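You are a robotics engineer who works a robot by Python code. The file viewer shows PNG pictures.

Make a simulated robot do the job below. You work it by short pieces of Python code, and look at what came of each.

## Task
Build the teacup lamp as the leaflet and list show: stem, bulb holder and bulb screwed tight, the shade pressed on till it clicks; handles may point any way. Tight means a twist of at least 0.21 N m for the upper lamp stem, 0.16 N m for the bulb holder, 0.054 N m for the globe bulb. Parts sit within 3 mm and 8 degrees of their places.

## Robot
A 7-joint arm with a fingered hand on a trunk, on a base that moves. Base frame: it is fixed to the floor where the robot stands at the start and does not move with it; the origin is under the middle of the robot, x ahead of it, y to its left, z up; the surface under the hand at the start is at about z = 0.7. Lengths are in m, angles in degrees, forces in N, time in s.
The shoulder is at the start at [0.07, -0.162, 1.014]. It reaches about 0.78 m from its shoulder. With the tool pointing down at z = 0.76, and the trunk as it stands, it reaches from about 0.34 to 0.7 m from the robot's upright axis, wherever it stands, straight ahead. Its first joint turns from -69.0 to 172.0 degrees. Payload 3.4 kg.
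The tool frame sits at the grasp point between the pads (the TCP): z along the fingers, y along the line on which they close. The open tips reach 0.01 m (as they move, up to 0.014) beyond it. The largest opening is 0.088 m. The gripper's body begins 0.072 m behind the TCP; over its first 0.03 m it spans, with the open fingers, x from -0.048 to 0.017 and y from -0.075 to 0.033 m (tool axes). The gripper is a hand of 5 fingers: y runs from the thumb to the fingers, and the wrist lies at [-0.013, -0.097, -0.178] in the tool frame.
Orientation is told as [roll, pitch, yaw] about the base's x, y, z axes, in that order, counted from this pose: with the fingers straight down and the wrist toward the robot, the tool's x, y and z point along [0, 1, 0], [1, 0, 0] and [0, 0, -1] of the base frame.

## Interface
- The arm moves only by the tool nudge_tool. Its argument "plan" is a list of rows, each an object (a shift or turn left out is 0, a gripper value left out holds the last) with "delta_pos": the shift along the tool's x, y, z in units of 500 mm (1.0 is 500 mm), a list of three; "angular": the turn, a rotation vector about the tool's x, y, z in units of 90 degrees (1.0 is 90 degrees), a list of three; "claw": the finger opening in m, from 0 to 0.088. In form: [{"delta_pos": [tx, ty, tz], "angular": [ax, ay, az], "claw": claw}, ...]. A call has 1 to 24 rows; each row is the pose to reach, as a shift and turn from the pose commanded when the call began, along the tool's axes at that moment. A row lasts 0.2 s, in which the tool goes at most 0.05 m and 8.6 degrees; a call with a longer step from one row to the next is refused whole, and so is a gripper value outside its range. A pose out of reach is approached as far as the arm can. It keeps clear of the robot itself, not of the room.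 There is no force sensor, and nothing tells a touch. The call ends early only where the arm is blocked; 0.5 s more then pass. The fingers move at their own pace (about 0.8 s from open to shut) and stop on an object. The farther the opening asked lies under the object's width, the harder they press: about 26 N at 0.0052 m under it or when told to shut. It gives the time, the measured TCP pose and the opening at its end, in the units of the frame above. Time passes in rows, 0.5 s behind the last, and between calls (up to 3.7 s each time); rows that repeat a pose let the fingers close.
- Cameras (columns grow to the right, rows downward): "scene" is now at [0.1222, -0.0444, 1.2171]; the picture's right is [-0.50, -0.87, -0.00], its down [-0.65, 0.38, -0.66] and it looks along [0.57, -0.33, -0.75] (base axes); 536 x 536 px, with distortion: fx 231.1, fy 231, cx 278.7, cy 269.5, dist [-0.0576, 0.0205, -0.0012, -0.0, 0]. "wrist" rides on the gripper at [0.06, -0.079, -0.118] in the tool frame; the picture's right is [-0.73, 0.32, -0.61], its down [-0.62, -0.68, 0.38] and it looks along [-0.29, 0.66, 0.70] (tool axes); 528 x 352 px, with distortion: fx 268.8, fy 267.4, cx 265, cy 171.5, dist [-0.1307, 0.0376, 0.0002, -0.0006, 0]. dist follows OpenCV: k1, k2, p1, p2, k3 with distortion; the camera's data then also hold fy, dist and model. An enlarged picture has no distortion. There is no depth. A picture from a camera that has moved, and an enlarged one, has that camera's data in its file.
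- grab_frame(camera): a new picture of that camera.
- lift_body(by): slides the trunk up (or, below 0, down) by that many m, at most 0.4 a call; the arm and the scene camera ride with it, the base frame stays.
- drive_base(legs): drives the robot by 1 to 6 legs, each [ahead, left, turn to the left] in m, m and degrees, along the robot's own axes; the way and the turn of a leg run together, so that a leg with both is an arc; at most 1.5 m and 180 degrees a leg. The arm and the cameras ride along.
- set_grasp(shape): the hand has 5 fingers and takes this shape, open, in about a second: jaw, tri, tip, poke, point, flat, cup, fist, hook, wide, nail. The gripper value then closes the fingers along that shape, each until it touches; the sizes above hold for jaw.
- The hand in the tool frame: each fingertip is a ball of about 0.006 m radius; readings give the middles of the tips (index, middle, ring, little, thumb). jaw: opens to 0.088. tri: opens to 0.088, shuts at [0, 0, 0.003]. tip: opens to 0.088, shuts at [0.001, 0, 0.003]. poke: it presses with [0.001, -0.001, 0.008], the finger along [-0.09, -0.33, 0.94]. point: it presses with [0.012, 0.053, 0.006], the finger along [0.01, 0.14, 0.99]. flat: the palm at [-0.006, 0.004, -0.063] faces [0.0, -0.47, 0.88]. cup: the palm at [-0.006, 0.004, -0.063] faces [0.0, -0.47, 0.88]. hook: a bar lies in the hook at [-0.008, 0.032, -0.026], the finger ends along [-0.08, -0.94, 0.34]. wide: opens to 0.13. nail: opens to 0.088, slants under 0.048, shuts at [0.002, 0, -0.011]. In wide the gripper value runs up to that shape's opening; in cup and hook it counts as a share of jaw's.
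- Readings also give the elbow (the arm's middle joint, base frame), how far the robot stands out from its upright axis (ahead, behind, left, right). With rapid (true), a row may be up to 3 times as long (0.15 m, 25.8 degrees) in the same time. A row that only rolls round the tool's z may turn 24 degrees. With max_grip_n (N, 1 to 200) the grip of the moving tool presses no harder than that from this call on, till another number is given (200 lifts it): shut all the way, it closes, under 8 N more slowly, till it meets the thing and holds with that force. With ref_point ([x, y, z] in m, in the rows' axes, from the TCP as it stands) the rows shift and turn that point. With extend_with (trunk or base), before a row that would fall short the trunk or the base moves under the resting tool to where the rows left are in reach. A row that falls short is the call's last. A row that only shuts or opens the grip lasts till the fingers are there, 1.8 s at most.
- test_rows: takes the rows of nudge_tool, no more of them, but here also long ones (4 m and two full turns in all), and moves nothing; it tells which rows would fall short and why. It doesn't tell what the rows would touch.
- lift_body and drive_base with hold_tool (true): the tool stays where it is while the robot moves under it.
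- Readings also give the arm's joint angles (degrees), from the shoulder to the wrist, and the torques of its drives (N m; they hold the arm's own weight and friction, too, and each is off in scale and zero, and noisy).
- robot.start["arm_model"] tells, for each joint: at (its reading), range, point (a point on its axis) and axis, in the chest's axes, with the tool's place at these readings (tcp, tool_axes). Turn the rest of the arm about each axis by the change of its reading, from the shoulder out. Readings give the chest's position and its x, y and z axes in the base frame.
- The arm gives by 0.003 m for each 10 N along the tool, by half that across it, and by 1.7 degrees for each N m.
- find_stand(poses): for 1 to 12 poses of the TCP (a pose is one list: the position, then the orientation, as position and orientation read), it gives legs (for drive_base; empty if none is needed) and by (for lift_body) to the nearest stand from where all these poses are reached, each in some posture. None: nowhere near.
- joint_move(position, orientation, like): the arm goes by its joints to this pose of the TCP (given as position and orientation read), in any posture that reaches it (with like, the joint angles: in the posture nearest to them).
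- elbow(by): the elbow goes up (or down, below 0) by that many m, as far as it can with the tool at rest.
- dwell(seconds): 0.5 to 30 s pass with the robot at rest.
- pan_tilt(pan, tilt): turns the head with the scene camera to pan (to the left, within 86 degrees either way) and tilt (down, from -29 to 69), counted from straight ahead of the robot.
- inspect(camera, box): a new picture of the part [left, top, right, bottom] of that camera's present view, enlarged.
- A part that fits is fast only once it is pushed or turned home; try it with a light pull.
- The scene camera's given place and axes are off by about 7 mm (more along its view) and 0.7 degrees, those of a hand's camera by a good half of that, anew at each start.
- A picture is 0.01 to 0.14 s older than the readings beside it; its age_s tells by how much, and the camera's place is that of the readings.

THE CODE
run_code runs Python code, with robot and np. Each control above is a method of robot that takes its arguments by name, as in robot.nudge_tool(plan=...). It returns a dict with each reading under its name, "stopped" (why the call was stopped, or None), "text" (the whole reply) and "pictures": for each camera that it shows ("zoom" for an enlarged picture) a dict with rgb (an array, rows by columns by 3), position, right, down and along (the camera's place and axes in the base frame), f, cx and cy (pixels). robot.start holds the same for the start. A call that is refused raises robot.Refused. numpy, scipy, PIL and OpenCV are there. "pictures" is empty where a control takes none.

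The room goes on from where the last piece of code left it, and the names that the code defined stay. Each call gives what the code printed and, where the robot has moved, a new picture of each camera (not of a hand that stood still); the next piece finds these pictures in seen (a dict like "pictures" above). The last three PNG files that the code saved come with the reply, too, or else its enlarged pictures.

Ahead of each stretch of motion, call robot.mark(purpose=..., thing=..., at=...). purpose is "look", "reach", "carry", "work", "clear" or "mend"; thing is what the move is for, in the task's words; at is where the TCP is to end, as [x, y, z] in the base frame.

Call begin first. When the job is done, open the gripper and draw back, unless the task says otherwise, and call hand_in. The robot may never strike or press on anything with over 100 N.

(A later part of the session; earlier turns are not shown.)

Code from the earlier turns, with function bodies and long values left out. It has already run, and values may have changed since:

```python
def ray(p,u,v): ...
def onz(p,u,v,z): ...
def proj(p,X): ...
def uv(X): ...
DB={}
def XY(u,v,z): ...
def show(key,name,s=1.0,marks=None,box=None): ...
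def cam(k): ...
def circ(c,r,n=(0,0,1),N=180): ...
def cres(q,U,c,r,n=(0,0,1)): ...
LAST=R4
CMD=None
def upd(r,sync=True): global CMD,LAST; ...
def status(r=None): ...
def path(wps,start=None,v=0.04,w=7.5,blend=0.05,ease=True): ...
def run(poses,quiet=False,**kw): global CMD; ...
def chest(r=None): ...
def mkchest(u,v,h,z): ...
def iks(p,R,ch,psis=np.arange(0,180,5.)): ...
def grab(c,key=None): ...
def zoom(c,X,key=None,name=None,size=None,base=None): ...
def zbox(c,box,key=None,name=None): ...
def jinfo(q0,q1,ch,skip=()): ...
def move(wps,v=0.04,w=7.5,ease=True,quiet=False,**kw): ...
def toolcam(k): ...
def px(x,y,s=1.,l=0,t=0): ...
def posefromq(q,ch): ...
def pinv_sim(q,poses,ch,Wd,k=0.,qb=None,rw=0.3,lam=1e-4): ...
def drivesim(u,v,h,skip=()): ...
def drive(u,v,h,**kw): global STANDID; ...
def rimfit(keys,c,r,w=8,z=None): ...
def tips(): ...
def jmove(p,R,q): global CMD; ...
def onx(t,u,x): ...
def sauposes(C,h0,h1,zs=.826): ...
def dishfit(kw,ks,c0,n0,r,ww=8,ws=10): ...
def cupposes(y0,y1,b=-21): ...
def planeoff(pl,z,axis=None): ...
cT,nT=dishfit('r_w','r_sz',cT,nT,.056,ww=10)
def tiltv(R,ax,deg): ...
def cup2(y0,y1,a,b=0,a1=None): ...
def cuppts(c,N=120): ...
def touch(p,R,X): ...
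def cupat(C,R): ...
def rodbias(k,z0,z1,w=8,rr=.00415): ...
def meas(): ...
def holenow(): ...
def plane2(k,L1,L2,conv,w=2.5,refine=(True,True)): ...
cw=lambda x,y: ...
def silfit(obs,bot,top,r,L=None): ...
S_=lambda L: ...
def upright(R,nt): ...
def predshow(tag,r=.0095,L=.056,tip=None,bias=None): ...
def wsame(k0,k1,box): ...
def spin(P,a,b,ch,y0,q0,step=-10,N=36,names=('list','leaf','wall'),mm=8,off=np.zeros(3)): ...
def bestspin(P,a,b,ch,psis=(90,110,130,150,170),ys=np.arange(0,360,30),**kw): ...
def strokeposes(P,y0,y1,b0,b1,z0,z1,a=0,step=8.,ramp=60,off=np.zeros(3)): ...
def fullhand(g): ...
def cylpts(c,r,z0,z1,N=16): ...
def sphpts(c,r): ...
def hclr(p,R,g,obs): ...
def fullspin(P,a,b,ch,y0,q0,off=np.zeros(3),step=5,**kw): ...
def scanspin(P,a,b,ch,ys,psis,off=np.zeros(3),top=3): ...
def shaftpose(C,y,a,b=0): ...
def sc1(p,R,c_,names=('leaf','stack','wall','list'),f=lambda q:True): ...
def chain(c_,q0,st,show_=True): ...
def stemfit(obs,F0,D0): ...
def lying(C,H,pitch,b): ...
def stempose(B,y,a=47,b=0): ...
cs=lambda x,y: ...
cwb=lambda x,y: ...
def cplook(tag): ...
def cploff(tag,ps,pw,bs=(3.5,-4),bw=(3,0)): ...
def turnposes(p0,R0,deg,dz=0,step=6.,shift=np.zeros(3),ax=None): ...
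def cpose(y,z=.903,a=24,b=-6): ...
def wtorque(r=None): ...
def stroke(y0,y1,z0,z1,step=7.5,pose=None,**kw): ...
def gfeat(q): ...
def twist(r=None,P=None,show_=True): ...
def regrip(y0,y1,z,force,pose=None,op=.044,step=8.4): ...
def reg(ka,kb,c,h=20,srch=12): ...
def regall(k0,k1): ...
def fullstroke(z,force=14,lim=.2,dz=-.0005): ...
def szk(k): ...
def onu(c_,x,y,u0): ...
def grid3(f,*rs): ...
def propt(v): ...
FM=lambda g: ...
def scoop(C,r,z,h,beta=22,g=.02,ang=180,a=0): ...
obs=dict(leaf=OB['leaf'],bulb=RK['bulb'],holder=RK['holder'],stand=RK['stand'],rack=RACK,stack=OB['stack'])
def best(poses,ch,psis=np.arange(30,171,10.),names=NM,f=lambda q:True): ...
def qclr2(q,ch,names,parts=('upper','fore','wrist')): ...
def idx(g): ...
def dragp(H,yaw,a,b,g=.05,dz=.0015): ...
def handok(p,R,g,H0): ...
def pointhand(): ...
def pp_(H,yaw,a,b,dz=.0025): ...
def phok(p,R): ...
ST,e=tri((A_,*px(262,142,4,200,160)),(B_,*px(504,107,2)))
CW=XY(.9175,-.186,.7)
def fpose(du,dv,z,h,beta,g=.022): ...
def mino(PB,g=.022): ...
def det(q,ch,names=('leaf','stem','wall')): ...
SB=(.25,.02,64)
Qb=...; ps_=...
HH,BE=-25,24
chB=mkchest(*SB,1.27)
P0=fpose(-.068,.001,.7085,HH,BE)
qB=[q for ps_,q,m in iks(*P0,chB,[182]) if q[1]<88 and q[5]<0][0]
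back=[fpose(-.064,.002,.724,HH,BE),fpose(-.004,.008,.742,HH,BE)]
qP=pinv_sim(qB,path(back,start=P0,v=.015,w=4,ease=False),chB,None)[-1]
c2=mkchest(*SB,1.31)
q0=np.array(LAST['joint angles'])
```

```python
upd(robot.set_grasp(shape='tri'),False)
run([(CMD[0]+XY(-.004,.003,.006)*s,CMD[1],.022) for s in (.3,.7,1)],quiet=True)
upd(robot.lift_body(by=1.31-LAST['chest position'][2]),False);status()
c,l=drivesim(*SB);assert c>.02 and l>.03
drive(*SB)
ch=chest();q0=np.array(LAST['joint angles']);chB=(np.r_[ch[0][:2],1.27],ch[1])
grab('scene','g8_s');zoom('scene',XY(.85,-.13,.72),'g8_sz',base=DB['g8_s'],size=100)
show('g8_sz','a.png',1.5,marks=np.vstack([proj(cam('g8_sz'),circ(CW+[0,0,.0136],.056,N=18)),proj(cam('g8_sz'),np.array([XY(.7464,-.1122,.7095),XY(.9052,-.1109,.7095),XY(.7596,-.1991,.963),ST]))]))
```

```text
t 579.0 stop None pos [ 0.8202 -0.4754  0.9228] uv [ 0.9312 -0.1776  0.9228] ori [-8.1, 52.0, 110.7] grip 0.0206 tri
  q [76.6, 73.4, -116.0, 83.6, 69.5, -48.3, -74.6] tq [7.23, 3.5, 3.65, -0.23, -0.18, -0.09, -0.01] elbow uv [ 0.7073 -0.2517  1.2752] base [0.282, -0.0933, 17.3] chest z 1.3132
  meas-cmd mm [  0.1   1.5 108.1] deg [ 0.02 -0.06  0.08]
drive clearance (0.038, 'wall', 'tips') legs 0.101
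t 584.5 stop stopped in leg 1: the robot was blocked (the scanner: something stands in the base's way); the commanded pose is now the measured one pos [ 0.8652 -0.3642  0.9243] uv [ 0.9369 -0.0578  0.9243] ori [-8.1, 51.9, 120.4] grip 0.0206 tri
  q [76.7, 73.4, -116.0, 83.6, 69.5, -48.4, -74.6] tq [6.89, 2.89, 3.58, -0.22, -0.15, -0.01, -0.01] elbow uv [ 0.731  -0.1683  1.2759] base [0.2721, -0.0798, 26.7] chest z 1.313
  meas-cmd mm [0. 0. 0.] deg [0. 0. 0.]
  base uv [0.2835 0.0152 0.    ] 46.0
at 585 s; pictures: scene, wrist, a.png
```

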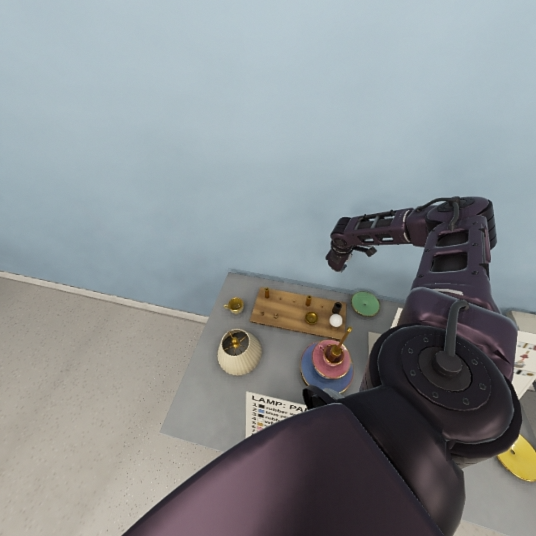

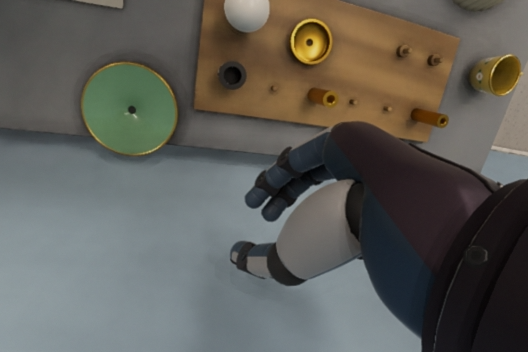

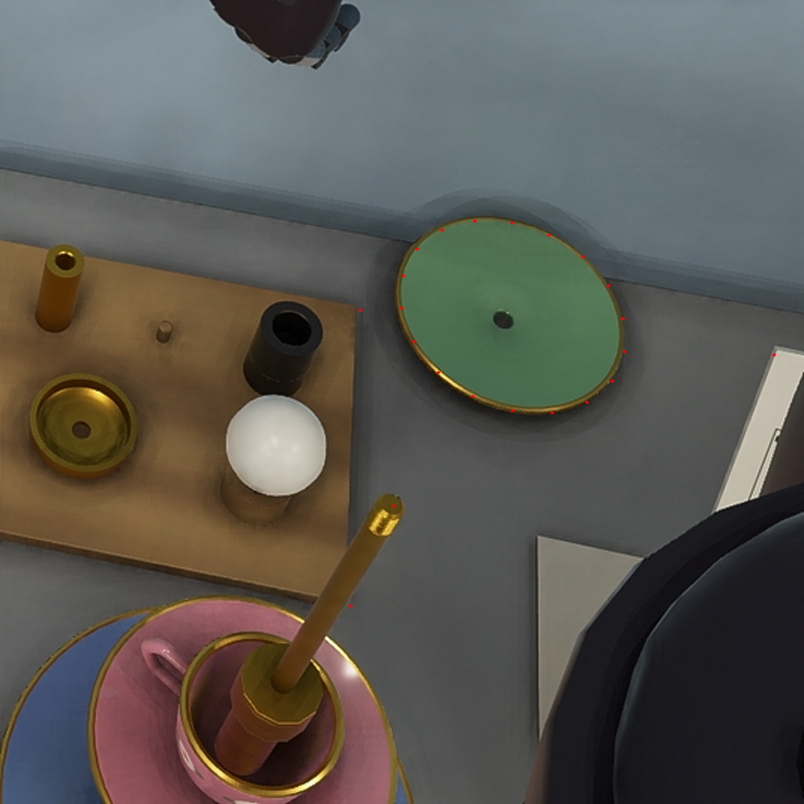

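```python
SB=(.241,.025,64)
c,l=drivesim(*SB);assert c>.02 and l>.03
drive(*SB)
ch=chest();q0=np.array(LAST['joint angles']);chB=(np.r_[ch[0][:2],1.26],ch[1])
grab('scene','g8_s');zoom('scene',XY(.85,-.13,.72),'g8_sz',base=DB['g8_s'],size=100)
show('g8_sz','a.png',1.5,marks=np.vstack([proj(cam('g8_sz'),circ(CW+[0,0,.0136],.056,N=18)),proj(cam('g8_sz'),np.array([XY(.7464,-.1122,.7095),XY(.9052,-.1109,.7095),XY(.7596,-.1991,.963),ST]))]))
qB=[q for ps_,q,m in iks(*P0,chB,[182]) if q[1]<88 and q[5]<0][0]
ps_=path(back,start=P0,v=.015,w=4,ease=False);Qb=pinv_sim(qB,ps_,chB,None);qP=Qb[-1]
for q in np.vstack([qB,Qb])[::2]: print(q.round(),det(q,chB))
print(qP.round(),jinfo(q0,qP,ch))
for s in np.linspace(0,1,9):
    q=q0+(qP-q0)*s;p,R=posefromq(q,ch);m=mino([(p,R)],.022);print(uv(p).round(3),det(q,ch),m,round(hclr(p,R,.022,obs)['wall']+.01,3))
```

```text
drive clearance (0.037, 'wall', 'tips') legs 0.096
t 586.3 stop None pos [ 0.887  -0.1421  0.9239] uv [0.8841 0.1591 0.9239] ori [-8.0, 51.9, 138.4] grip 0.0206 tri
  q [76.7, 73.5, -116.0, 83.8, 69.4, -48.5, -74.5] tq [7.18, 2.9, 3.39, -0.65, -0.01, 0.06, -0.06] elbow uv [ 0.7212 -0.011   1.2762] base [0.2382, -0.0612, 45.1] chest z 1.3131
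  meas-cmd mm [0. 0. 0.] deg [0. 0. 0.]
  base uv [0.2454 0.0215 0.    ] 64.4
[   9.   72. -101.   63.    1.  -19.    2.] {'le-fo': 29, 'le-wr': 36, 'st-fo': 39}
[  12.   75. -103.   65.    4.  -18.   -1.] {'le-fo': 32, 'le-wr': 39}
[  17.   75. -107.   60.   10.  -13.   -7.] {'le-fo': 37}
[  24.   73. -115.   53.   19.   -8.  -13.] {}
[  24.   73. -115.   53.   19.   -8.  -13.] (np.float64(0.042), np.float64(0.812), np.float64(0.373), (0.028, 'leaf', 'cam'))
[0.884 0.159 0.925] {} {'leaf': 299, 'bulb': 250, 'holder': 256, 'stand': 276, 'rack': 248, 'stack': 245} 0.083
[0.901 0.122 0.899] {} {'leaf': 263, 'bulb': 214, 'holder': 213, 'stand': 238, 'rack': 204, 'stack': 223} 0.067
[0.914 0.083 0.876] {} {'leaf': 225, 'bulb': 178, 'holder': 171, 'stand': 203, 'rack': 164, 'stack': 202} 0.055
[0.923 0.042 0.857] {} {'leaf': 187, 'bulb': 142, 'holder': 132, 'stand': 169, 'rack': 130, 'stack': 181} 0.047
[ 0.929 -0.     0.841] {} {'leaf': 149, 'bulb': 107, 'holder': 97, 'stand': 135, 'rack': 109, 'stack': 165} 0.041
[ 0.931 -0.043  0.828] {} {'leaf': 111, 'bulb': 76, 'holder': 65, 'stand': 107, 'rack': 97, 'stack': 153} 0.04
[ 0.93  -0.088  0.819] {} {'leaf': 76, 'bulb': 58, 'holder': 49, 'stand': 90, 'rack': 87, 'stack': 142} 0.041
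[ 0.925 -0.134  0.813] {} {'leaf': 45, 'bulb': 61, 'holder': 50, 'stand': 91, 'rack': 84, 'stack': 140} 0.046
[ 0.916 -0.182  0.812] {} {'leaf': 31, 'bulb': 69, 'holder': 59, 'stand': 98, 'rack': 93, 'stack': 147} 0.054
at 586 s; pictures: scene, wrist, a.png
```

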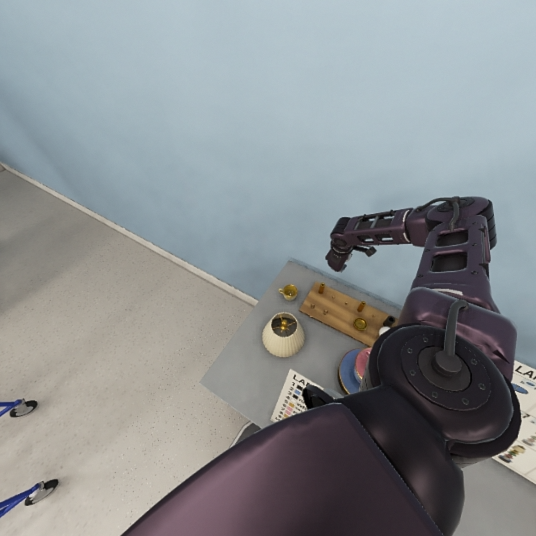

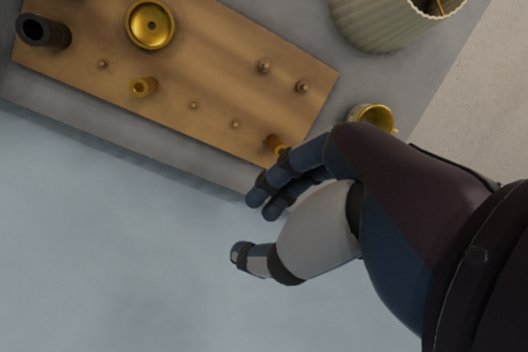

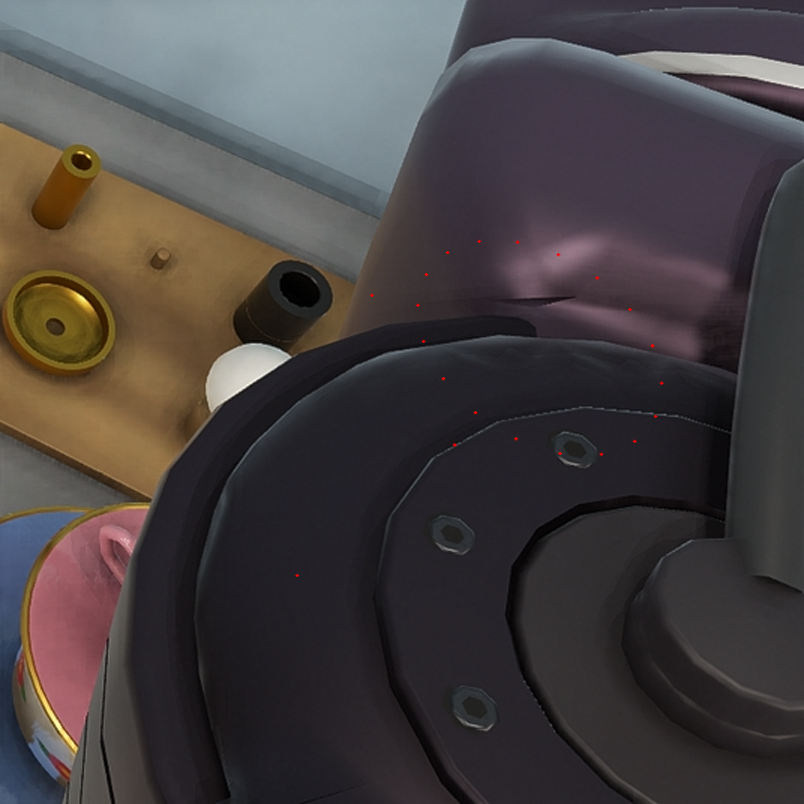

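```python
grab('wrist','g9_w');c9=cam('g9_w')
print('holder top',uv(onz(c9,31,30,.757)),'sl top',uv(onz(c9,140,89,.765)),'collar hole',uv(onz(c9,151,26,.713)))
pj,Rj=posefromq(qP,ch)
jmove(pj,Rj,qP)
grab('wrist','g10_w');c_,r_=rimfit(['g10_w'],CW+[0,0,.0136],.056,w=10,z=.7136)
show('g10_w','b.png',2,marks=np.vstack([proj(cam('g10_w'),circ(c_,r_,N=24)),proj(cam('g10_w'),np.array([XY(.9052,-.1109,.7095)]))]))
print(det(np.array(LAST['joint angles']),chest()))
```

```text
holder top [ 0.8593 -0.0713  0.757 ] sl top [0.8669 0.0431 0.765 ] collar hole [0.8042 0.0183 0.713 ]
t 588.4 stop None pos [ 0.8045 -0.4746  0.8115] uv [ 0.9161 -0.182   0.8115] ori [-0.1, 66.0, 135.9] grip 0.0206 tri
  q [21.1, 74.3, -110.6, 54.3, 22.2, -8.7, -18.6] tq [0.85, 13.37, 0.42, -2.17, -0.22, -0.5, 0.0] elbow uv [ 0.6937 -0.0805  1.2066] base [0.2381, -0.0611, 45.1] chest z 1.314
  meas-cmd mm [-0.4 -0.4 -0.4] deg [ 0.03 -0.03  0.29]
{'g10_w': 37} [ 0.9178 -0.1862  0.7136] 0.0555 0.0001
{}
at 588 s; pictures: scene, wrist, b.png
```

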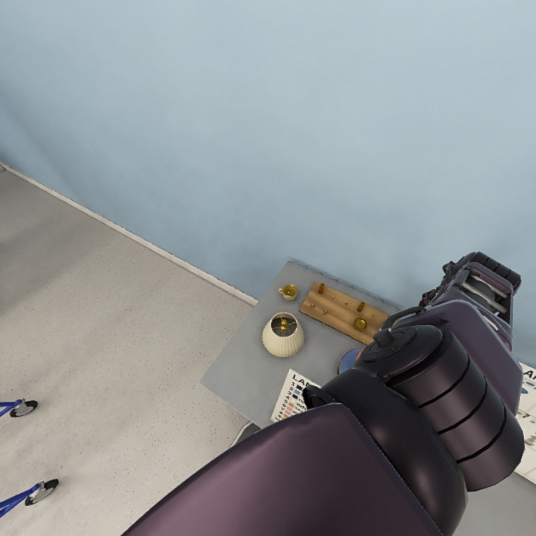

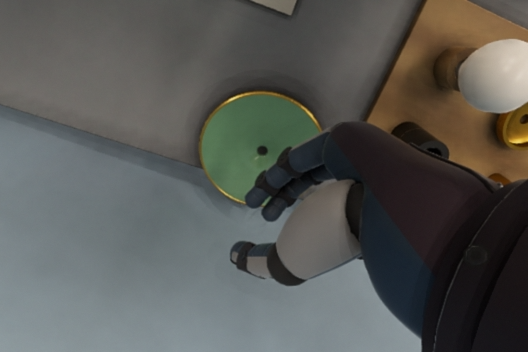

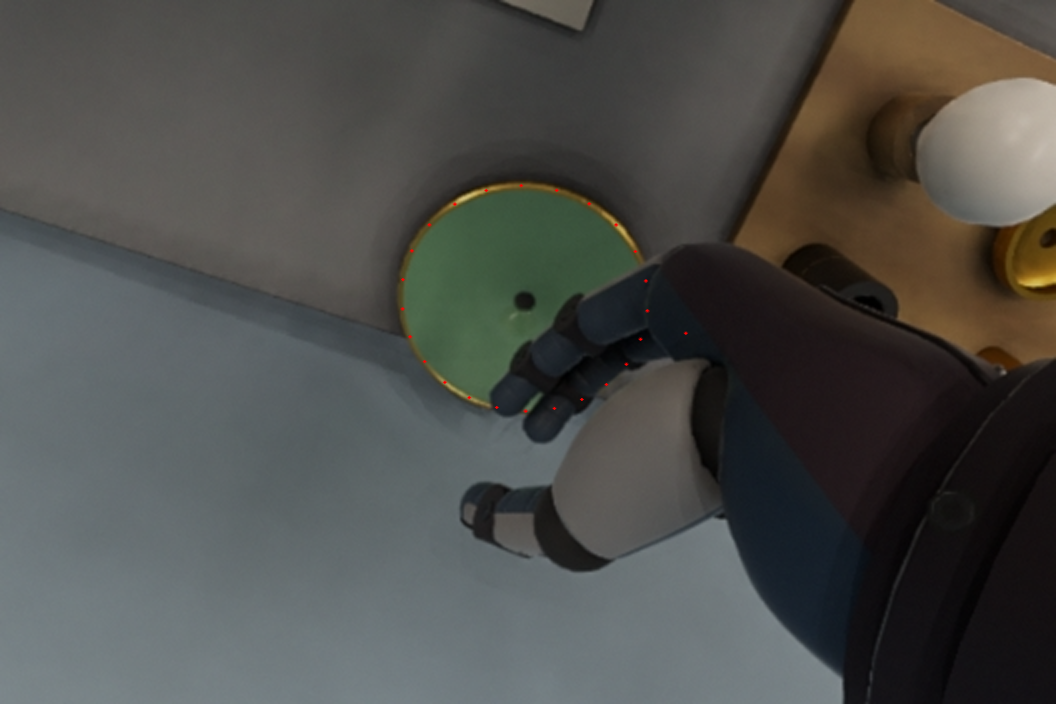

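```python
upd(robot.lift_body(by=-.05));status();print(np.array(LAST['fingertips']))
wa=[(*fpose(-.03,.005,.737,HH,BE),None,.02),(*fpose(-.066,.001,.725,HH,BE),None,.015),(*fpose(-.069,-.002,.7105,HH,BE),None,.008)]
ps_=path(wa);Qx=pinv_sim(LAST['joint angles'],ps_,chest(),None)
for q,p in zip(Qx,ps_): print(q.round(),det(q,chest()),mino([p],.022))
move(wa)
print([uv(x).round(4) for x in tips()])
grab('wrist','g11_w');c_,r_=rimfit(['g11_w'],CW+[0,0,.0136],.056,w=8,z=.7136)
zbox('wrist',[200,130,350,260],'g11z');show('g11z','b.png',1.6)
```

```text
t 589.7 stop None pos [ 0.8042 -0.4741  0.7618] uv [ 0.9157 -0.1817  0.7618] ori [-0.1, 65.9, 135.8] grip 0.0206 tri
  q [23.4, 74.0, -113.9, 54.2, 20.6, -8.3, -15.7] tq [0.91, 13.07, -0.31, -2.29, 0.1, -0.3, 0.0] elbow uv [ 0.6926 -0.0782  1.1575] base [0.2381, -0.0611, 45.1] chest z 1.264
  meas-cmd mm [0. 0. 0.] deg [0. 0. 0.]
[[ 0.0074  0.0168  0.0044]
 [-0.007   0.0162  0.0042]
 [-0.0209 -0.0064 -0.0477]
 [-0.0309 -0.0066 -0.0519]
 [-0.0004 -0.0184  0.0033]]
[  21.   74. -112.   54.   19.   -9.  -14.] {'le-fo': 42} {'leaf': 50, 'bulb': 47, 'holder': 22, 'stand': 63, 'rack': 45, 'stack': 116}
[  17.   74. -107.   57.   15.  -12.  -12.] {'le-fo': 38} {'leaf': 41, 'bulb': 39, 'holder': 25, 'stand': 53, 'rack': 41, 'stack': 104}
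[  14.   75. -103.   61.   10.  -15.   -8.] {'le-fo': 35, 'le-wr': 45} {'leaf': 30, 'bulb': 32, 'holder': 33, 'stand': 44, 'rack': 36, 'stack': 90}
[  11.   75. -100.   64.    6.  -18.   -4.] {'le-fo': 31, 'le-wr': 39} {'leaf': 20, 'bulb': 27, 'holder': 41, 'stand': 37, 'rack': 32, 'stack': 78}
[  9.  74. -99.  65.   3. -19.  -2.] {'le-fo': 29, 'le-wr': 36} {'leaf': 14, 'bulb': 26, 'holder': 48, 'stand': 34, 'rack': 28, 'stack': 68}
[  8.  73. -98.  64.   2. -20.  -0.] {'le-fo': 27, 'le-wr': 34, 'st-fo': 43} {'leaf': 13, 'bulb': 27, 'holder': 52, 'stand': 34, 'rack': 22, 'stack': 62}
[  7.  72. -98.  62.   1. -19.   1.] {'le-fo': 27, 'le-wr': 33, 'st-fo': 40} {'leaf': 15, 'bulb': 28, 'holder': 53, 'stand': 35, 'rack': 18, 'stack': 59}
[  7.  72. -98.  62.   1. -19.   1.] {'le-fo': 26, 'le-wr': 33, 'st-fo': 39} {'leaf': 15, 'bulb': 28, 'holder': 54, 'stand': 35, 'rack': 16, 'stack': 57}
t 591.7 stop None pos [ 0.7426 -0.4623  0.73  ] uv [ 0.8537 -0.1909  0.73  ] ori [-0.6, 65.5, 134.6] grip 0.0192 tri
  q [7.1, 72.5, -97.7, 62.7, 1.6, -18.7, 0.5] tq [-1.49, 10.09, -1.21, -0.65, 0.15, 0.36, 0.0] elbow uv [ 0.6807 -0.097   1.1457] base [0.2382, -0.0611, 45.2] chest z 1.2651
  meas-cmd mm [ 2.3 -0.1  2.7] deg [ 0.53  0.18 -0.55]
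[array([ 0.8478, -0.1962,  0.7129]), array([ 0.8544, -0.1828,  0.7166]), array([ 0.8259, -0.1545,  0.7557]), array([ 0.8268, -0.1439,  0.7577]), array([ 0.8634, -0.1952,  0.7454])]
{'g11_w': 23} [ 0.9202 -0.1855  0.7136] 0.0564 0.00016
at 592 s; pictures: scene, wrist, b.png
```

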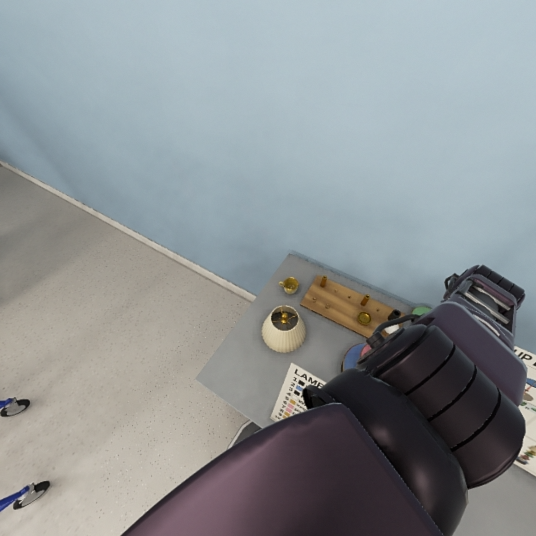

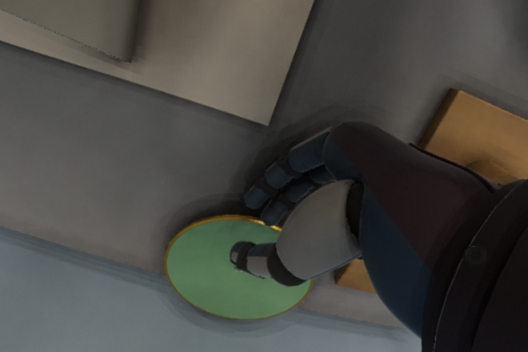

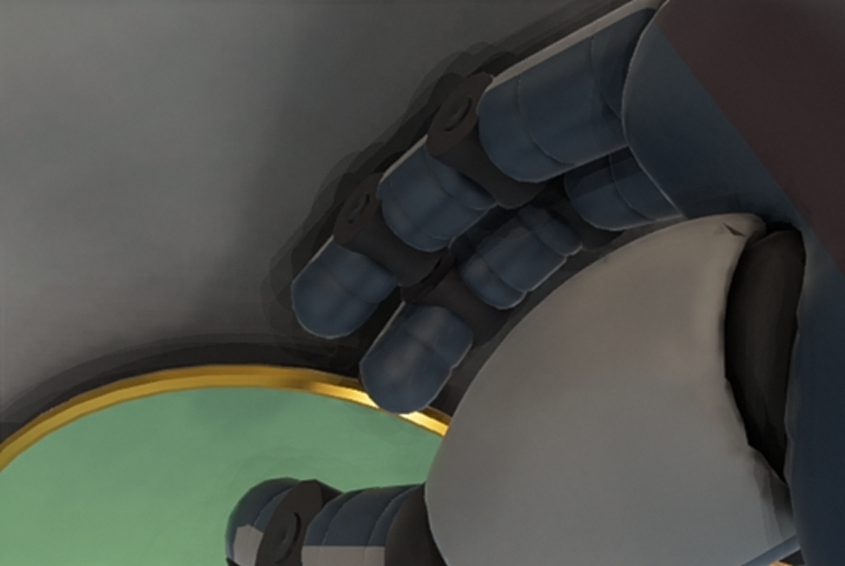

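```python
print(np.array(LAST['fingertips']))
wa=[(*fpose(-.076,-.002,.710,HH,BE),None,.006),(*fpose(-.076,-.002,.7075,HH,BE),None,.004)]
move(wa)
print(np.array(LAST['fingertips']));print([uv(x).round(4) for x in tips()[[0,1,4]]])
grab('wrist','g12_w');c_,r_=rimfit(['g12_w'],CW+[0,0,.0136],.056,w=8,z=.7136)
zbox('wrist',[200,130,350,260],'g12z');show('g12z','b.png',1.6)
```

```text
[[ 0.0074  0.0168  0.0044]
 [-0.0076  0.0134  0.003 ]
 [-0.0209 -0.0064 -0.0477]
 [-0.0309 -0.0066 -0.0519]
 [-0.0004 -0.0184  0.0033]]
t 593.1 stop None pos [ 0.7359 -0.4608  0.7312] uv [ 0.8468 -0.1917  0.7312] ori [-1.2, 65.8, 134.0] grip 0.0194 tri
  q [6.0, 72.8, -96.8, 64.3, 0.2, -20.1, 2.0] tq [-2.25, 3.62, -1.68, 3.05, 0.23, 2.1, -0.01] elbow uv [ 0.6823 -0.0977  1.1459] base [0.2382, -0.0611, 45.2] chest z 1.2651
  meas-cmd mm [ 2.2 -0.9  6.9] deg [ 0.49 -0.21 -0.6 ]
[[ 0.0074  0.0168  0.0044]
 [-0.007   0.0141  0.0032]
 [-0.0209 -0.0064 -0.0477]
 [-0.0309 -0.0066 -0.0519]
 [-0.0004 -0.0184  0.0033]]
[array([ 0.8411, -0.197 ,  0.714 ]), array([ 0.8473, -0.184 ,  0.7171]), array([ 0.8565, -0.196 ,  0.7466])]
{'g12_w': 25} [ 0.9205 -0.1861  0.7136] 0.0566 0.00012
at 593 s; pictures: scene, wrist, b.png
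```

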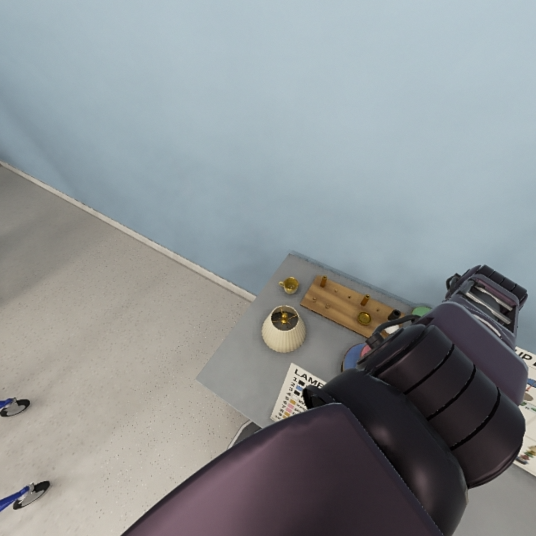

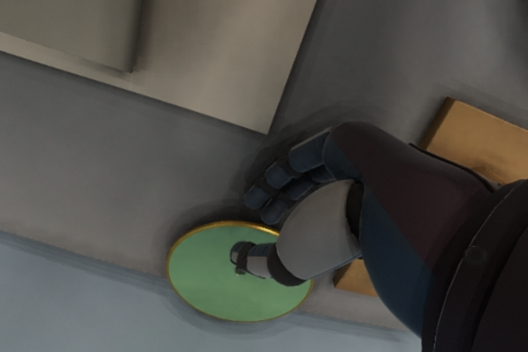

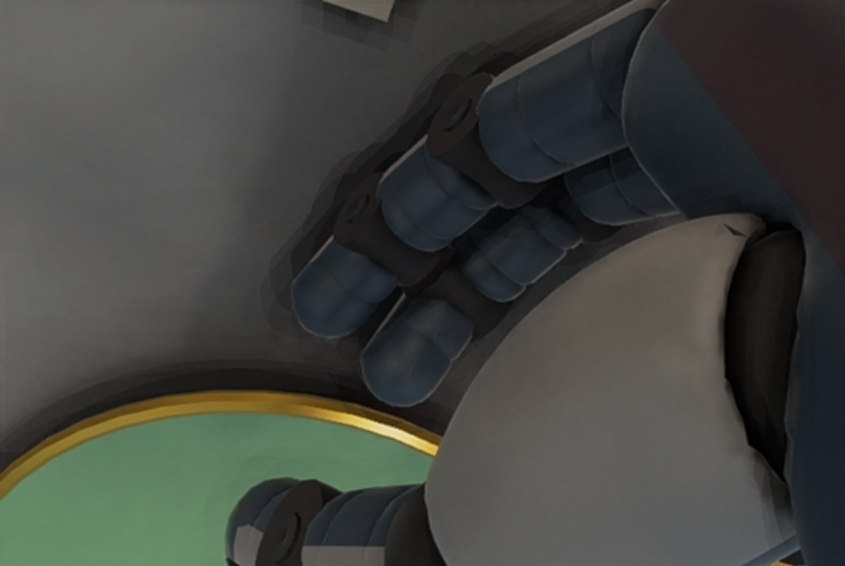

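```python
pm,Rm=meas();R_=CMD[1]
G2=.054
robot.mark(purpose='mend',thing='green saucer',at=[float(x) for x in fpose(-.072,-.002,.714,HH,26,g=G2)[0]])
pe,Re=fpose(-.073,-.002,.716,HH,26,g=G2)
run([(CMD[0]+[0,0,.008],R_,None),(CMD[0]+[0,0,.018],R_,None),(pe+[0,0,.001],Re,G2),(pe,Re,G2),(pe,Re,G2)])
print(np.array(LAST['fingertips']));print([uv(x).round(4) for x in tips()[[0,1,4]]])
grab('wrist','g13_w');zbox('wrist',[200,100,380,240],'g13z');show('g13z','b.png',1.8,marks=proj(toolcam('g13z'),np.array(LAST['fingertips'])[[0,1]]))
t=toolcam('g12z')
def onx(t,u,x): o,d=ray(t,*u);return o+d*(x-o[0])/d[0]
for n,u,x in (('DIP',(358,208),.0135),('PIP',(458,112),.0145),('tip',(328,302),.0074),('mtip',(400,368),-.007)): print(n,onx(t,px(*u,1.6),x).round(4))
```

```text
t 595.2 stop None pos [ 0.7424 -0.4662  0.7481] uv [ 0.8548 -0.1946  0.7481] ori [0.1, 64.2, 135.4] grip 0.0561 tri
  q [7.6, 76.9, -97.8, 67.5, 2.5, -17.7, -1.1] tq [0.67, 13.09, -0.61, -1.63, 0.11, -0.3, -0.07] elbow uv [ 0.6863 -0.1005  1.1676] base [0.2382, -0.0611, 45.1] chest z 1.2638
  meas-cmd mm [0.5 0.  1.1] deg [-0.17 -0.11 -0.39]
[[ 0.0061  0.0315  0.0037]
 [-0.0074  0.0328  0.0029]
 [-0.0209 -0.0064 -0.0477]
 [-0.0309 -0.0066 -0.0519]
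 [ 0.0003 -0.0341  0.0024]]
[array([ 0.8428, -0.1957,  0.7181]), array([ 0.8474, -0.183 ,  0.7173]), array([ 0.87  , -0.2022,  0.7778])]
DIP [ 0.0135  0.0241 -0.0062]
PIP [ 0.0145  0.0315 -0.026 ]
tip [0.0074 0.015  0.0035]
mtip [-0.007   0.0129  0.0023]
at 595 s; pictures: scene, wrist, b.png
```

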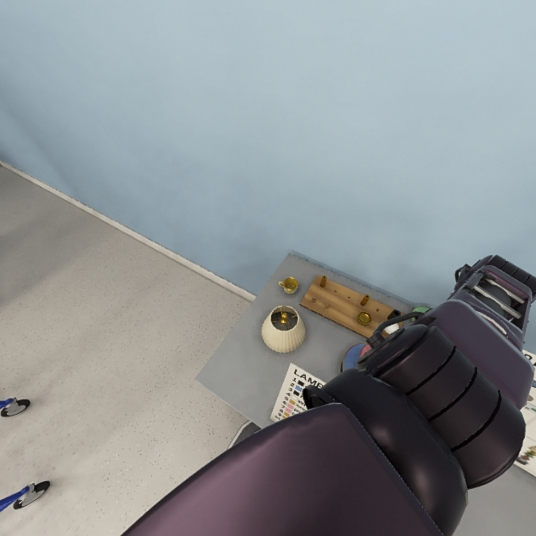

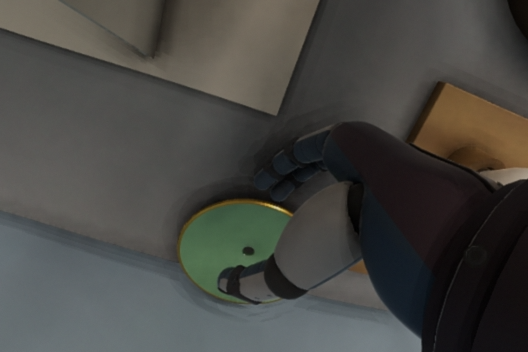

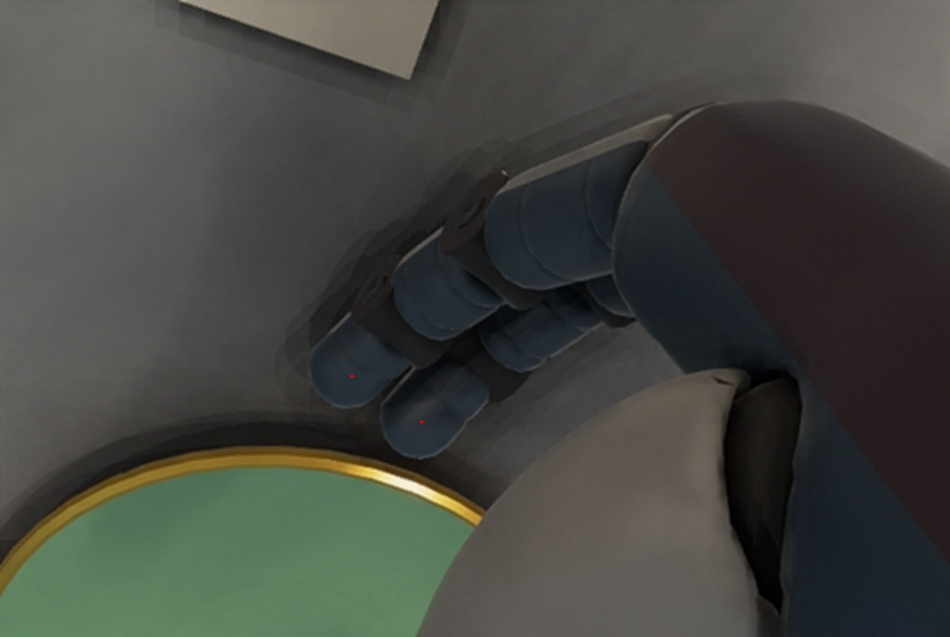

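```python
t=toolcam('g13z')
for n,u,x in (('DIP',(375,290),.0125),('PIP',(468,213),.0135)): print(n,onx(t,px(*u,1.8),x).round(4))
G2=.075;BE=27
FM=lambda g:np.array([-.001,.006+.0465*g/.1,.003])
print(FM(.056),FM(.0206))
robot.mark(purpose='reach',thing='green saucer',at=[float(x) for x in fpose(-.069,-.002,.7075,HH,BE,g=G2)[0]])
a1=fpose(-.071,-.002,.7165,HH,BE,g=G2);a2=fpose(-.069,-.002,.711,HH,BE,g=G2);a3=fpose(-.068,-.002,.7085,HH,BE,g=G2)
print(mino([a3],G2),det(pinv_sim(LAST['joint angles'],[a1,a3],chest(),None)[-1],chest()))
run([(*a1,.065),(*a1,G2),(*a2,G2),(*a3,G2),(*a3,G2)])
print(np.array(LAST['fingertips'])[[0,1,4]]);print([uv(x).round(4) for x in tips()[[0,1,4]]])
grab('wrist','g14_w');zbox('wrist',[200,90,380,230],'g14z');show('g14z','b.png',1.8,marks=proj(toolcam('g14z'),np.array(LAST['fingertips'])[[0,1]]))
```

```text
DIP [ 0.0125  0.0392 -0.0056]
PIP [ 0.0135  0.0416 -0.0261]
[-0.001  0.032  0.003] [-0.001   0.0156  0.003 ]
{'leaf': 19, 'bulb': 34, 'holder': 51, 'stand': 45, 'rack': 39, 'stack': 87} {'le-fo': 20, 'le-wr': 28}
t 596.5 stop None pos [ 0.7507 -0.4697  0.7467] uv [ 0.8638 -0.1952  0.7467] ori [-0.3, 62.8, 135.0] grip 0.0768 tri
  q [7.8, 76.4, -97.9, 64.0, 3.1, -13.5, -1.6] tq [-0.28, 13.23, -0.02, -1.73, -0.06, -0.27, 0.02] elbow uv [ 0.6863 -0.1036  1.1655] base [0.2381, -0.0611, 45.1] chest z 1.2638
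  meas-cmd mm [0.4 0.3 0.4] deg [ 0.24  0.05 -0.43]
[[ 0.0068  0.0425  0.0045]
 [-0.0066  0.042   0.0032]
 [-0.0005 -0.0457  0.0029]]
[array([ 0.8469, -0.1946,  0.7068]), array([ 0.8519, -0.1821,  0.7079]), array([ 0.8851, -0.2049,  0.786 ])]
at 597 s; pictures: scene, wrist, b.png
```

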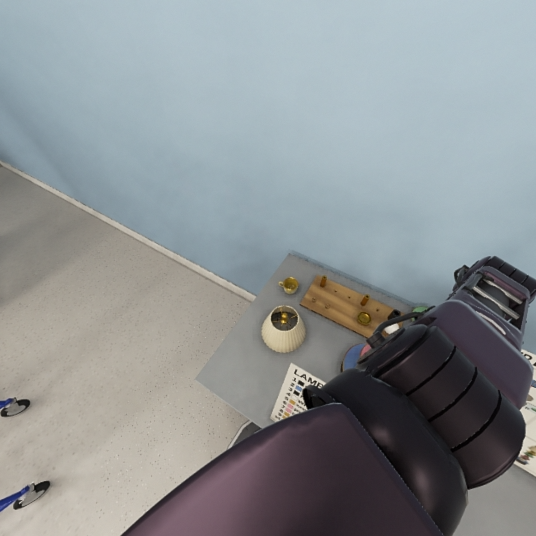

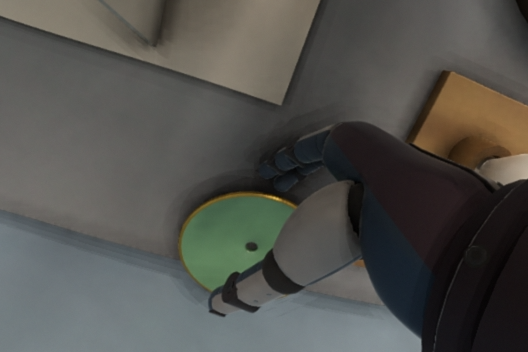

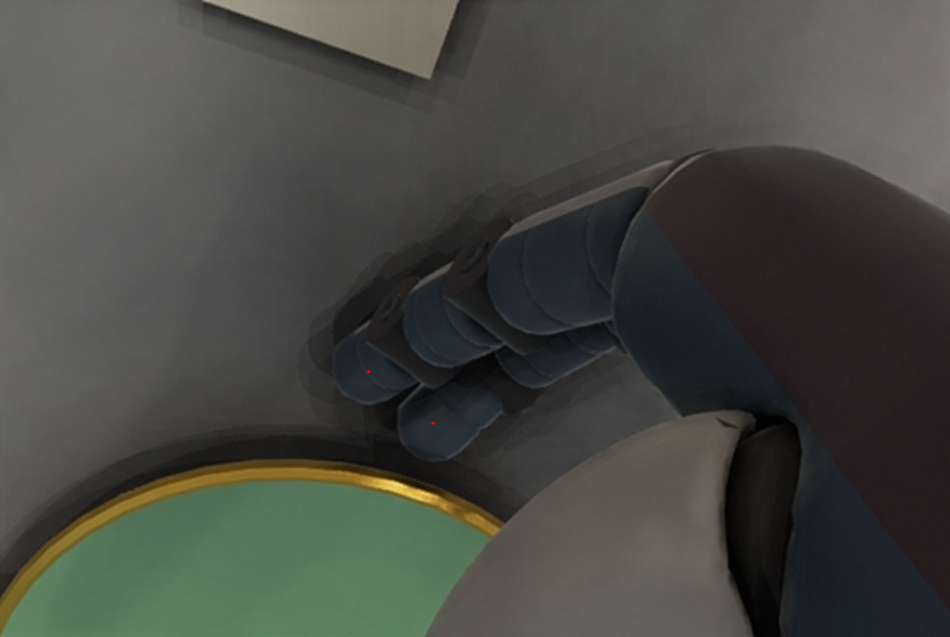

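```python
robot.mark(purpose='work',thing='green saucer',at=[float(x) for x in fpose(-.02,.002,.708,HH,BE,g=G2)[0]])
run([(*fpose(du,-.002,z,HH,BE,g=G2),None) for du,z in ((-.066,.7077),(-.062,.7072),(-.058,.7072),(-.054,.7072),(-.050,.7073),(-.047,.7075))])
print(np.array(LAST['fingertips'])[[0,1,4]]);print([uv(x).round(4) for x in tips()[[0,1,4]]])
grab('wrist','g15_w');c_,r_=rimfit(['g15_w'],CW+XY(.011,0,.0136),.056,w=10,z=.7136)
zbox('wrist',[160,130,380,330],'g15z');show('g15z','b.png',1.8,marks=proj(cam('g15z'),circ(c_,r_,N=24)))
```

```text
t 598.2 stop None pos [ 0.7702 -0.4769  0.7467] uv [ 0.8845 -0.1955  0.7467] ori [-0.1, 62.5, 135.3] grip 0.0767 tri
  q [12.3, 74.3, -103.0, 56.6, 8.4, -7.5, -5.4] tq [1.82, 12.27, 0.29, -1.72, 0.07, -0.37, -0.04] elbow uv [ 0.6852 -0.0933  1.1551] base [0.2381, -0.0611, 45.1] chest z 1.264
  meas-cmd mm [0.1 0.1 1.4] deg [ 0.38  0.32 -0.31]
[[ 0.0068  0.0425  0.0045]
 [-0.0073  0.0436  0.0033]
 [-0.0005 -0.0457  0.0029]]
[array([ 0.8675, -0.195 ,  0.7069]), array([ 0.8721, -0.1816,  0.7065]), array([ 0.9061, -0.2052,  0.7859])]
{'g15_w': 25} [ 0.9279 -0.1861  0.7136] 0.0559 0.00015
at 598 s; pictures: scene, wrist, b.png
```

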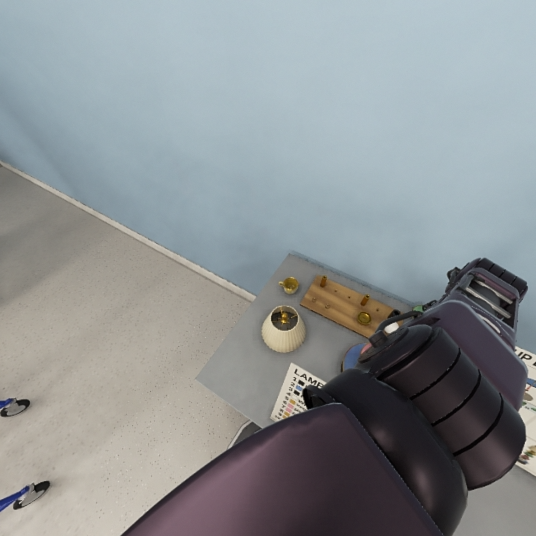

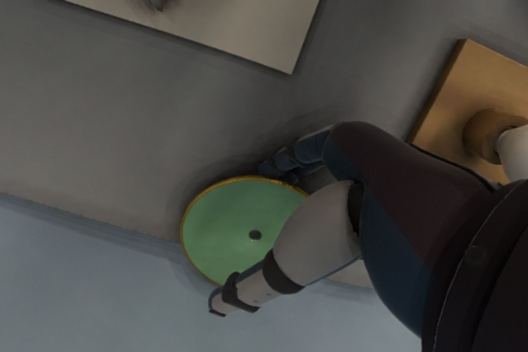

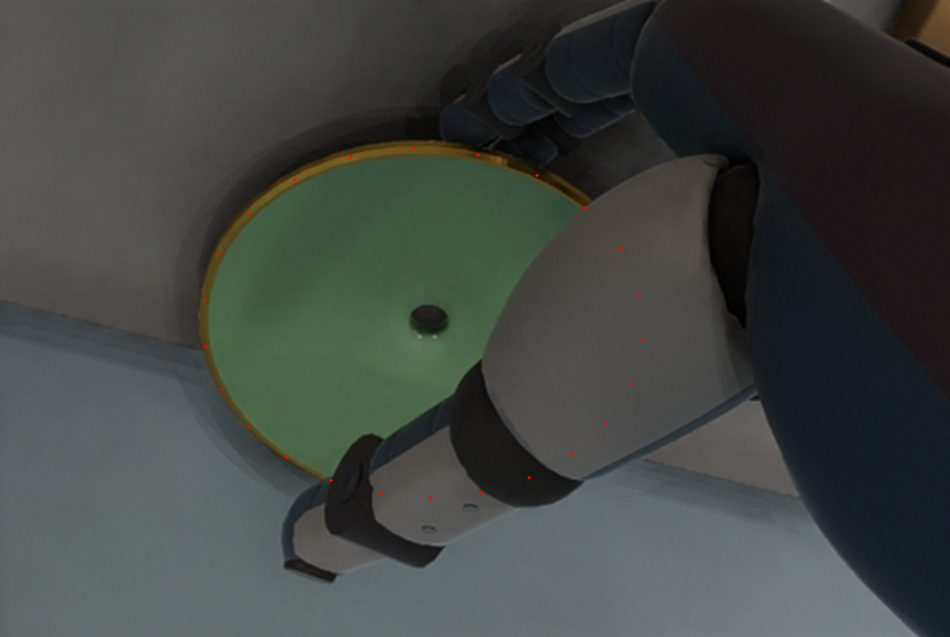

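```python
sl_=[fpose(du,dv,z,HH,be,g=G2) for du,dv,z,be in ((-.044,-.002,.7077,27),(-.040,-.001,.708,26.8),(-.035,0,.7083,26.5),(-.030,.001,.7087,26.2),(-.026,.002,.709,26),(-.023,.003,.709,26))]
Qx=pinv_sim(LAST['joint angles'],sl_,chest(),None)
for q,p in zip(Qx,sl_): print(q.round(),det(q,chest()),mino([p],G2))
assert np.abs(np.diff(Qx,axis=0)).max()<8
run([(*p,None) for p in sl_])
print(np.array(LAST['fingertips'])[[0,1,4]]);print([uv(x).round(4) for x in tips()[[0,1,4]]])
grab('wrist','g16_w');show('g16_w','a.png',2)
zbox('wrist',[160,110,380,310],'g16z');show('g16z','b.png',1.8)
```

```text
[  12.   73. -103.   54.    8.   -6.   -5.] {'le-fo': 24, 'le-wr': 39} {'leaf': 39, 'bulb': 44, 'holder': 39, 'stand': 54, 'rack': 38, 'stack': 106}
[  13.   73. -105.   53.   10.   -6.   -6.] {'le-fo': 26, 'le-wr': 42} {'leaf': 42, 'bulb': 44, 'holder': 37, 'stand': 55, 'rack': 38, 'stack': 108}
[  15.   72. -107.   51.   11.   -5.   -6.] {'le-fo': 29} {'leaf': 45, 'bulb': 46, 'holder': 34, 'stand': 57, 'rack': 37, 'stack': 110}
[  16.   71. -109.   50.   12.   -4.   -6.] {'le-fo': 31} {'leaf': 49, 'bulb': 47, 'holder': 32, 'stand': 59, 'rack': 37, 'stack': 112}
[  17.   71. -111.   48.   13.   -4.   -7.] {'le-fo': 33} {'leaf': 52, 'bulb': 49, 'holder': 30, 'stand': 61, 'rack': 37, 'stack': 115}
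[  18.   70. -112.   47.   14.   -3.   -6.] {'le-fo': 35} {'leaf': 54, 'bulb': 50, 'holder': 29, 'stand': 62, 'rack': 36, 'stack': 117}
t 599.8 stop None pos [ 0.7933 -0.4812  0.7478] uv [ 0.9078 -0.192   0.7478] ori [0.2, 63.5, 135.9] grip 0.0759 tri
  q [19.0, 71.4, -112.5, 49.2, 14.1, -3.3, -7.4] tq [1.72, 12.88, -0.06, -2.11, -0.01, -0.42, -0.04] elbow uv [ 0.6878 -0.0823  1.1427] base [0.2381, -0.0611, 45.1] chest z 1.2643
  meas-cmd mm [-0.6 -1.5  0.7] deg [0.29 0.42 0.02]
[[ 0.0071  0.0436  0.0029]
 [-0.0069  0.0449  0.0031]
 [-0.0005 -0.0457  0.0029]]
[array([ 0.8895, -0.1913,  0.7075]), array([ 0.895 , -0.1785,  0.7062]), array([ 0.9288, -0.2012,  0.7874])]
at 600 s; pictures: scene, wrist, a.png, b.png
```

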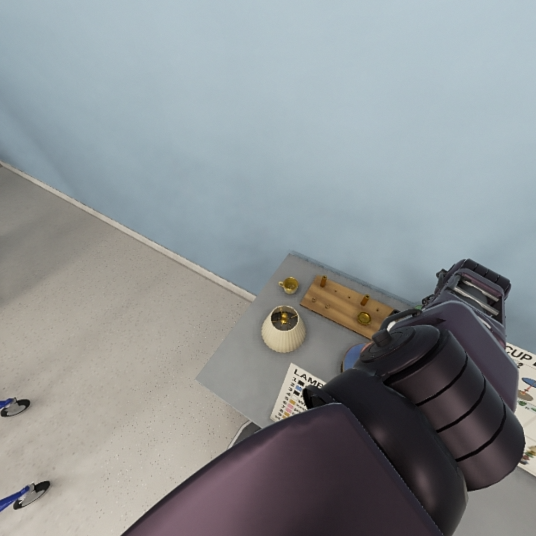

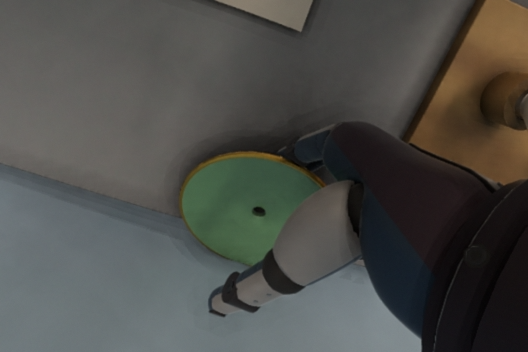

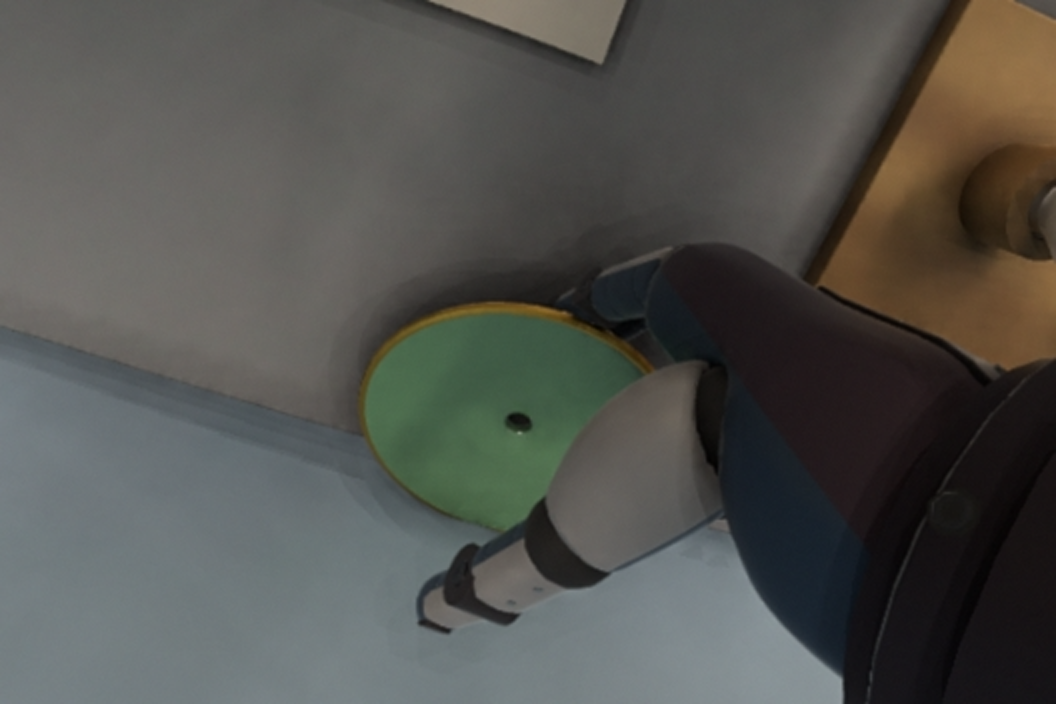

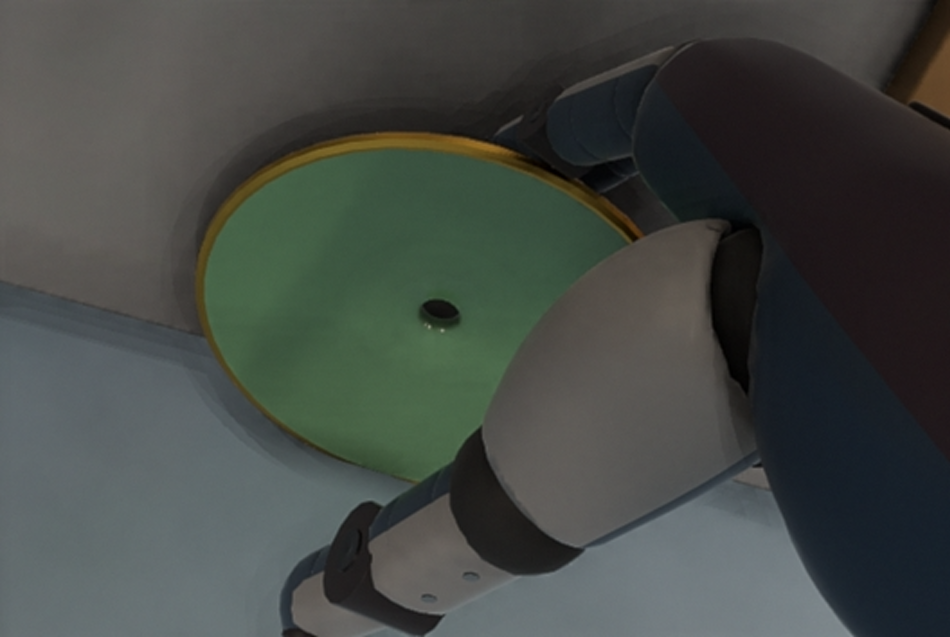

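```python
from scipy.optimize import least_squares
def monodisc(k,U,c0,n0,r=.056,hole=None,depth=.0101):
    q=cam(k);U=np.array(U,float)
    def f(x):
        n=np.r_[x[3:],1.];n/=np.linalg.norm(n);e=cres(q,U,x[:3],r,n)
        if hole is not None:
            o,d=ray(q,*hole);h=x[:3]-depth*n-o;e=np.r_[e,2*(h-(h@d)*d/(d@d))]
        return e
    s=least_squares(f,np.r_[c0,np.array(n0[:2])/n0[2]],x_scale=[.001]*3+[.02]*2);n=np.r_[s.x[3:],1.];n/=np.linalg.norm(n)
    return s.x[:3],n,np.sqrt(np.mean(s.fun**2))
U=[px(x,y,1.8) for x,y in ((400,139),(330,149),(262,180),(215,228),(202,280),(210,338),(245,395),(300,440),(370,470),(480,147),(560,180),(620,219))]
c1,n1,e=monodisc('g16z',U,XY(.928,-.186,.718),XY(.2,0,1),hole=px(440,315,1.8))
print(uv(c1),uv(n1),e);pm,Rm=meas();print('tool',Rm.T@(c1-.0101*n1-pm),Rm.T@n1)
for f in tips()[:2]:
    d=f-c1;print('finger r',np.linalg.norm(d-(d@n1)*n1).round(4),'below rim',(d@n1).round(4))
print('pink saucer grip was',cT,nT)
```

```text
[ 0.9267 -0.1877  0.7204] [ 0.1981 -0.0625  0.9782] 0.00026729959220801215
tool [-0.0116  0.0275  0.0285] [-0.0255 -0.9673 -0.2522]
finger r 0.0343 below rim -0.0197
finger r 0.0293 below rim -0.0207
pink saucer grip was [ 0.0001 -0.0082  0.0351] [-0.0202 -0.9998 -0.0085]
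at 600 s; pictures: none, as the robot has not moved
```

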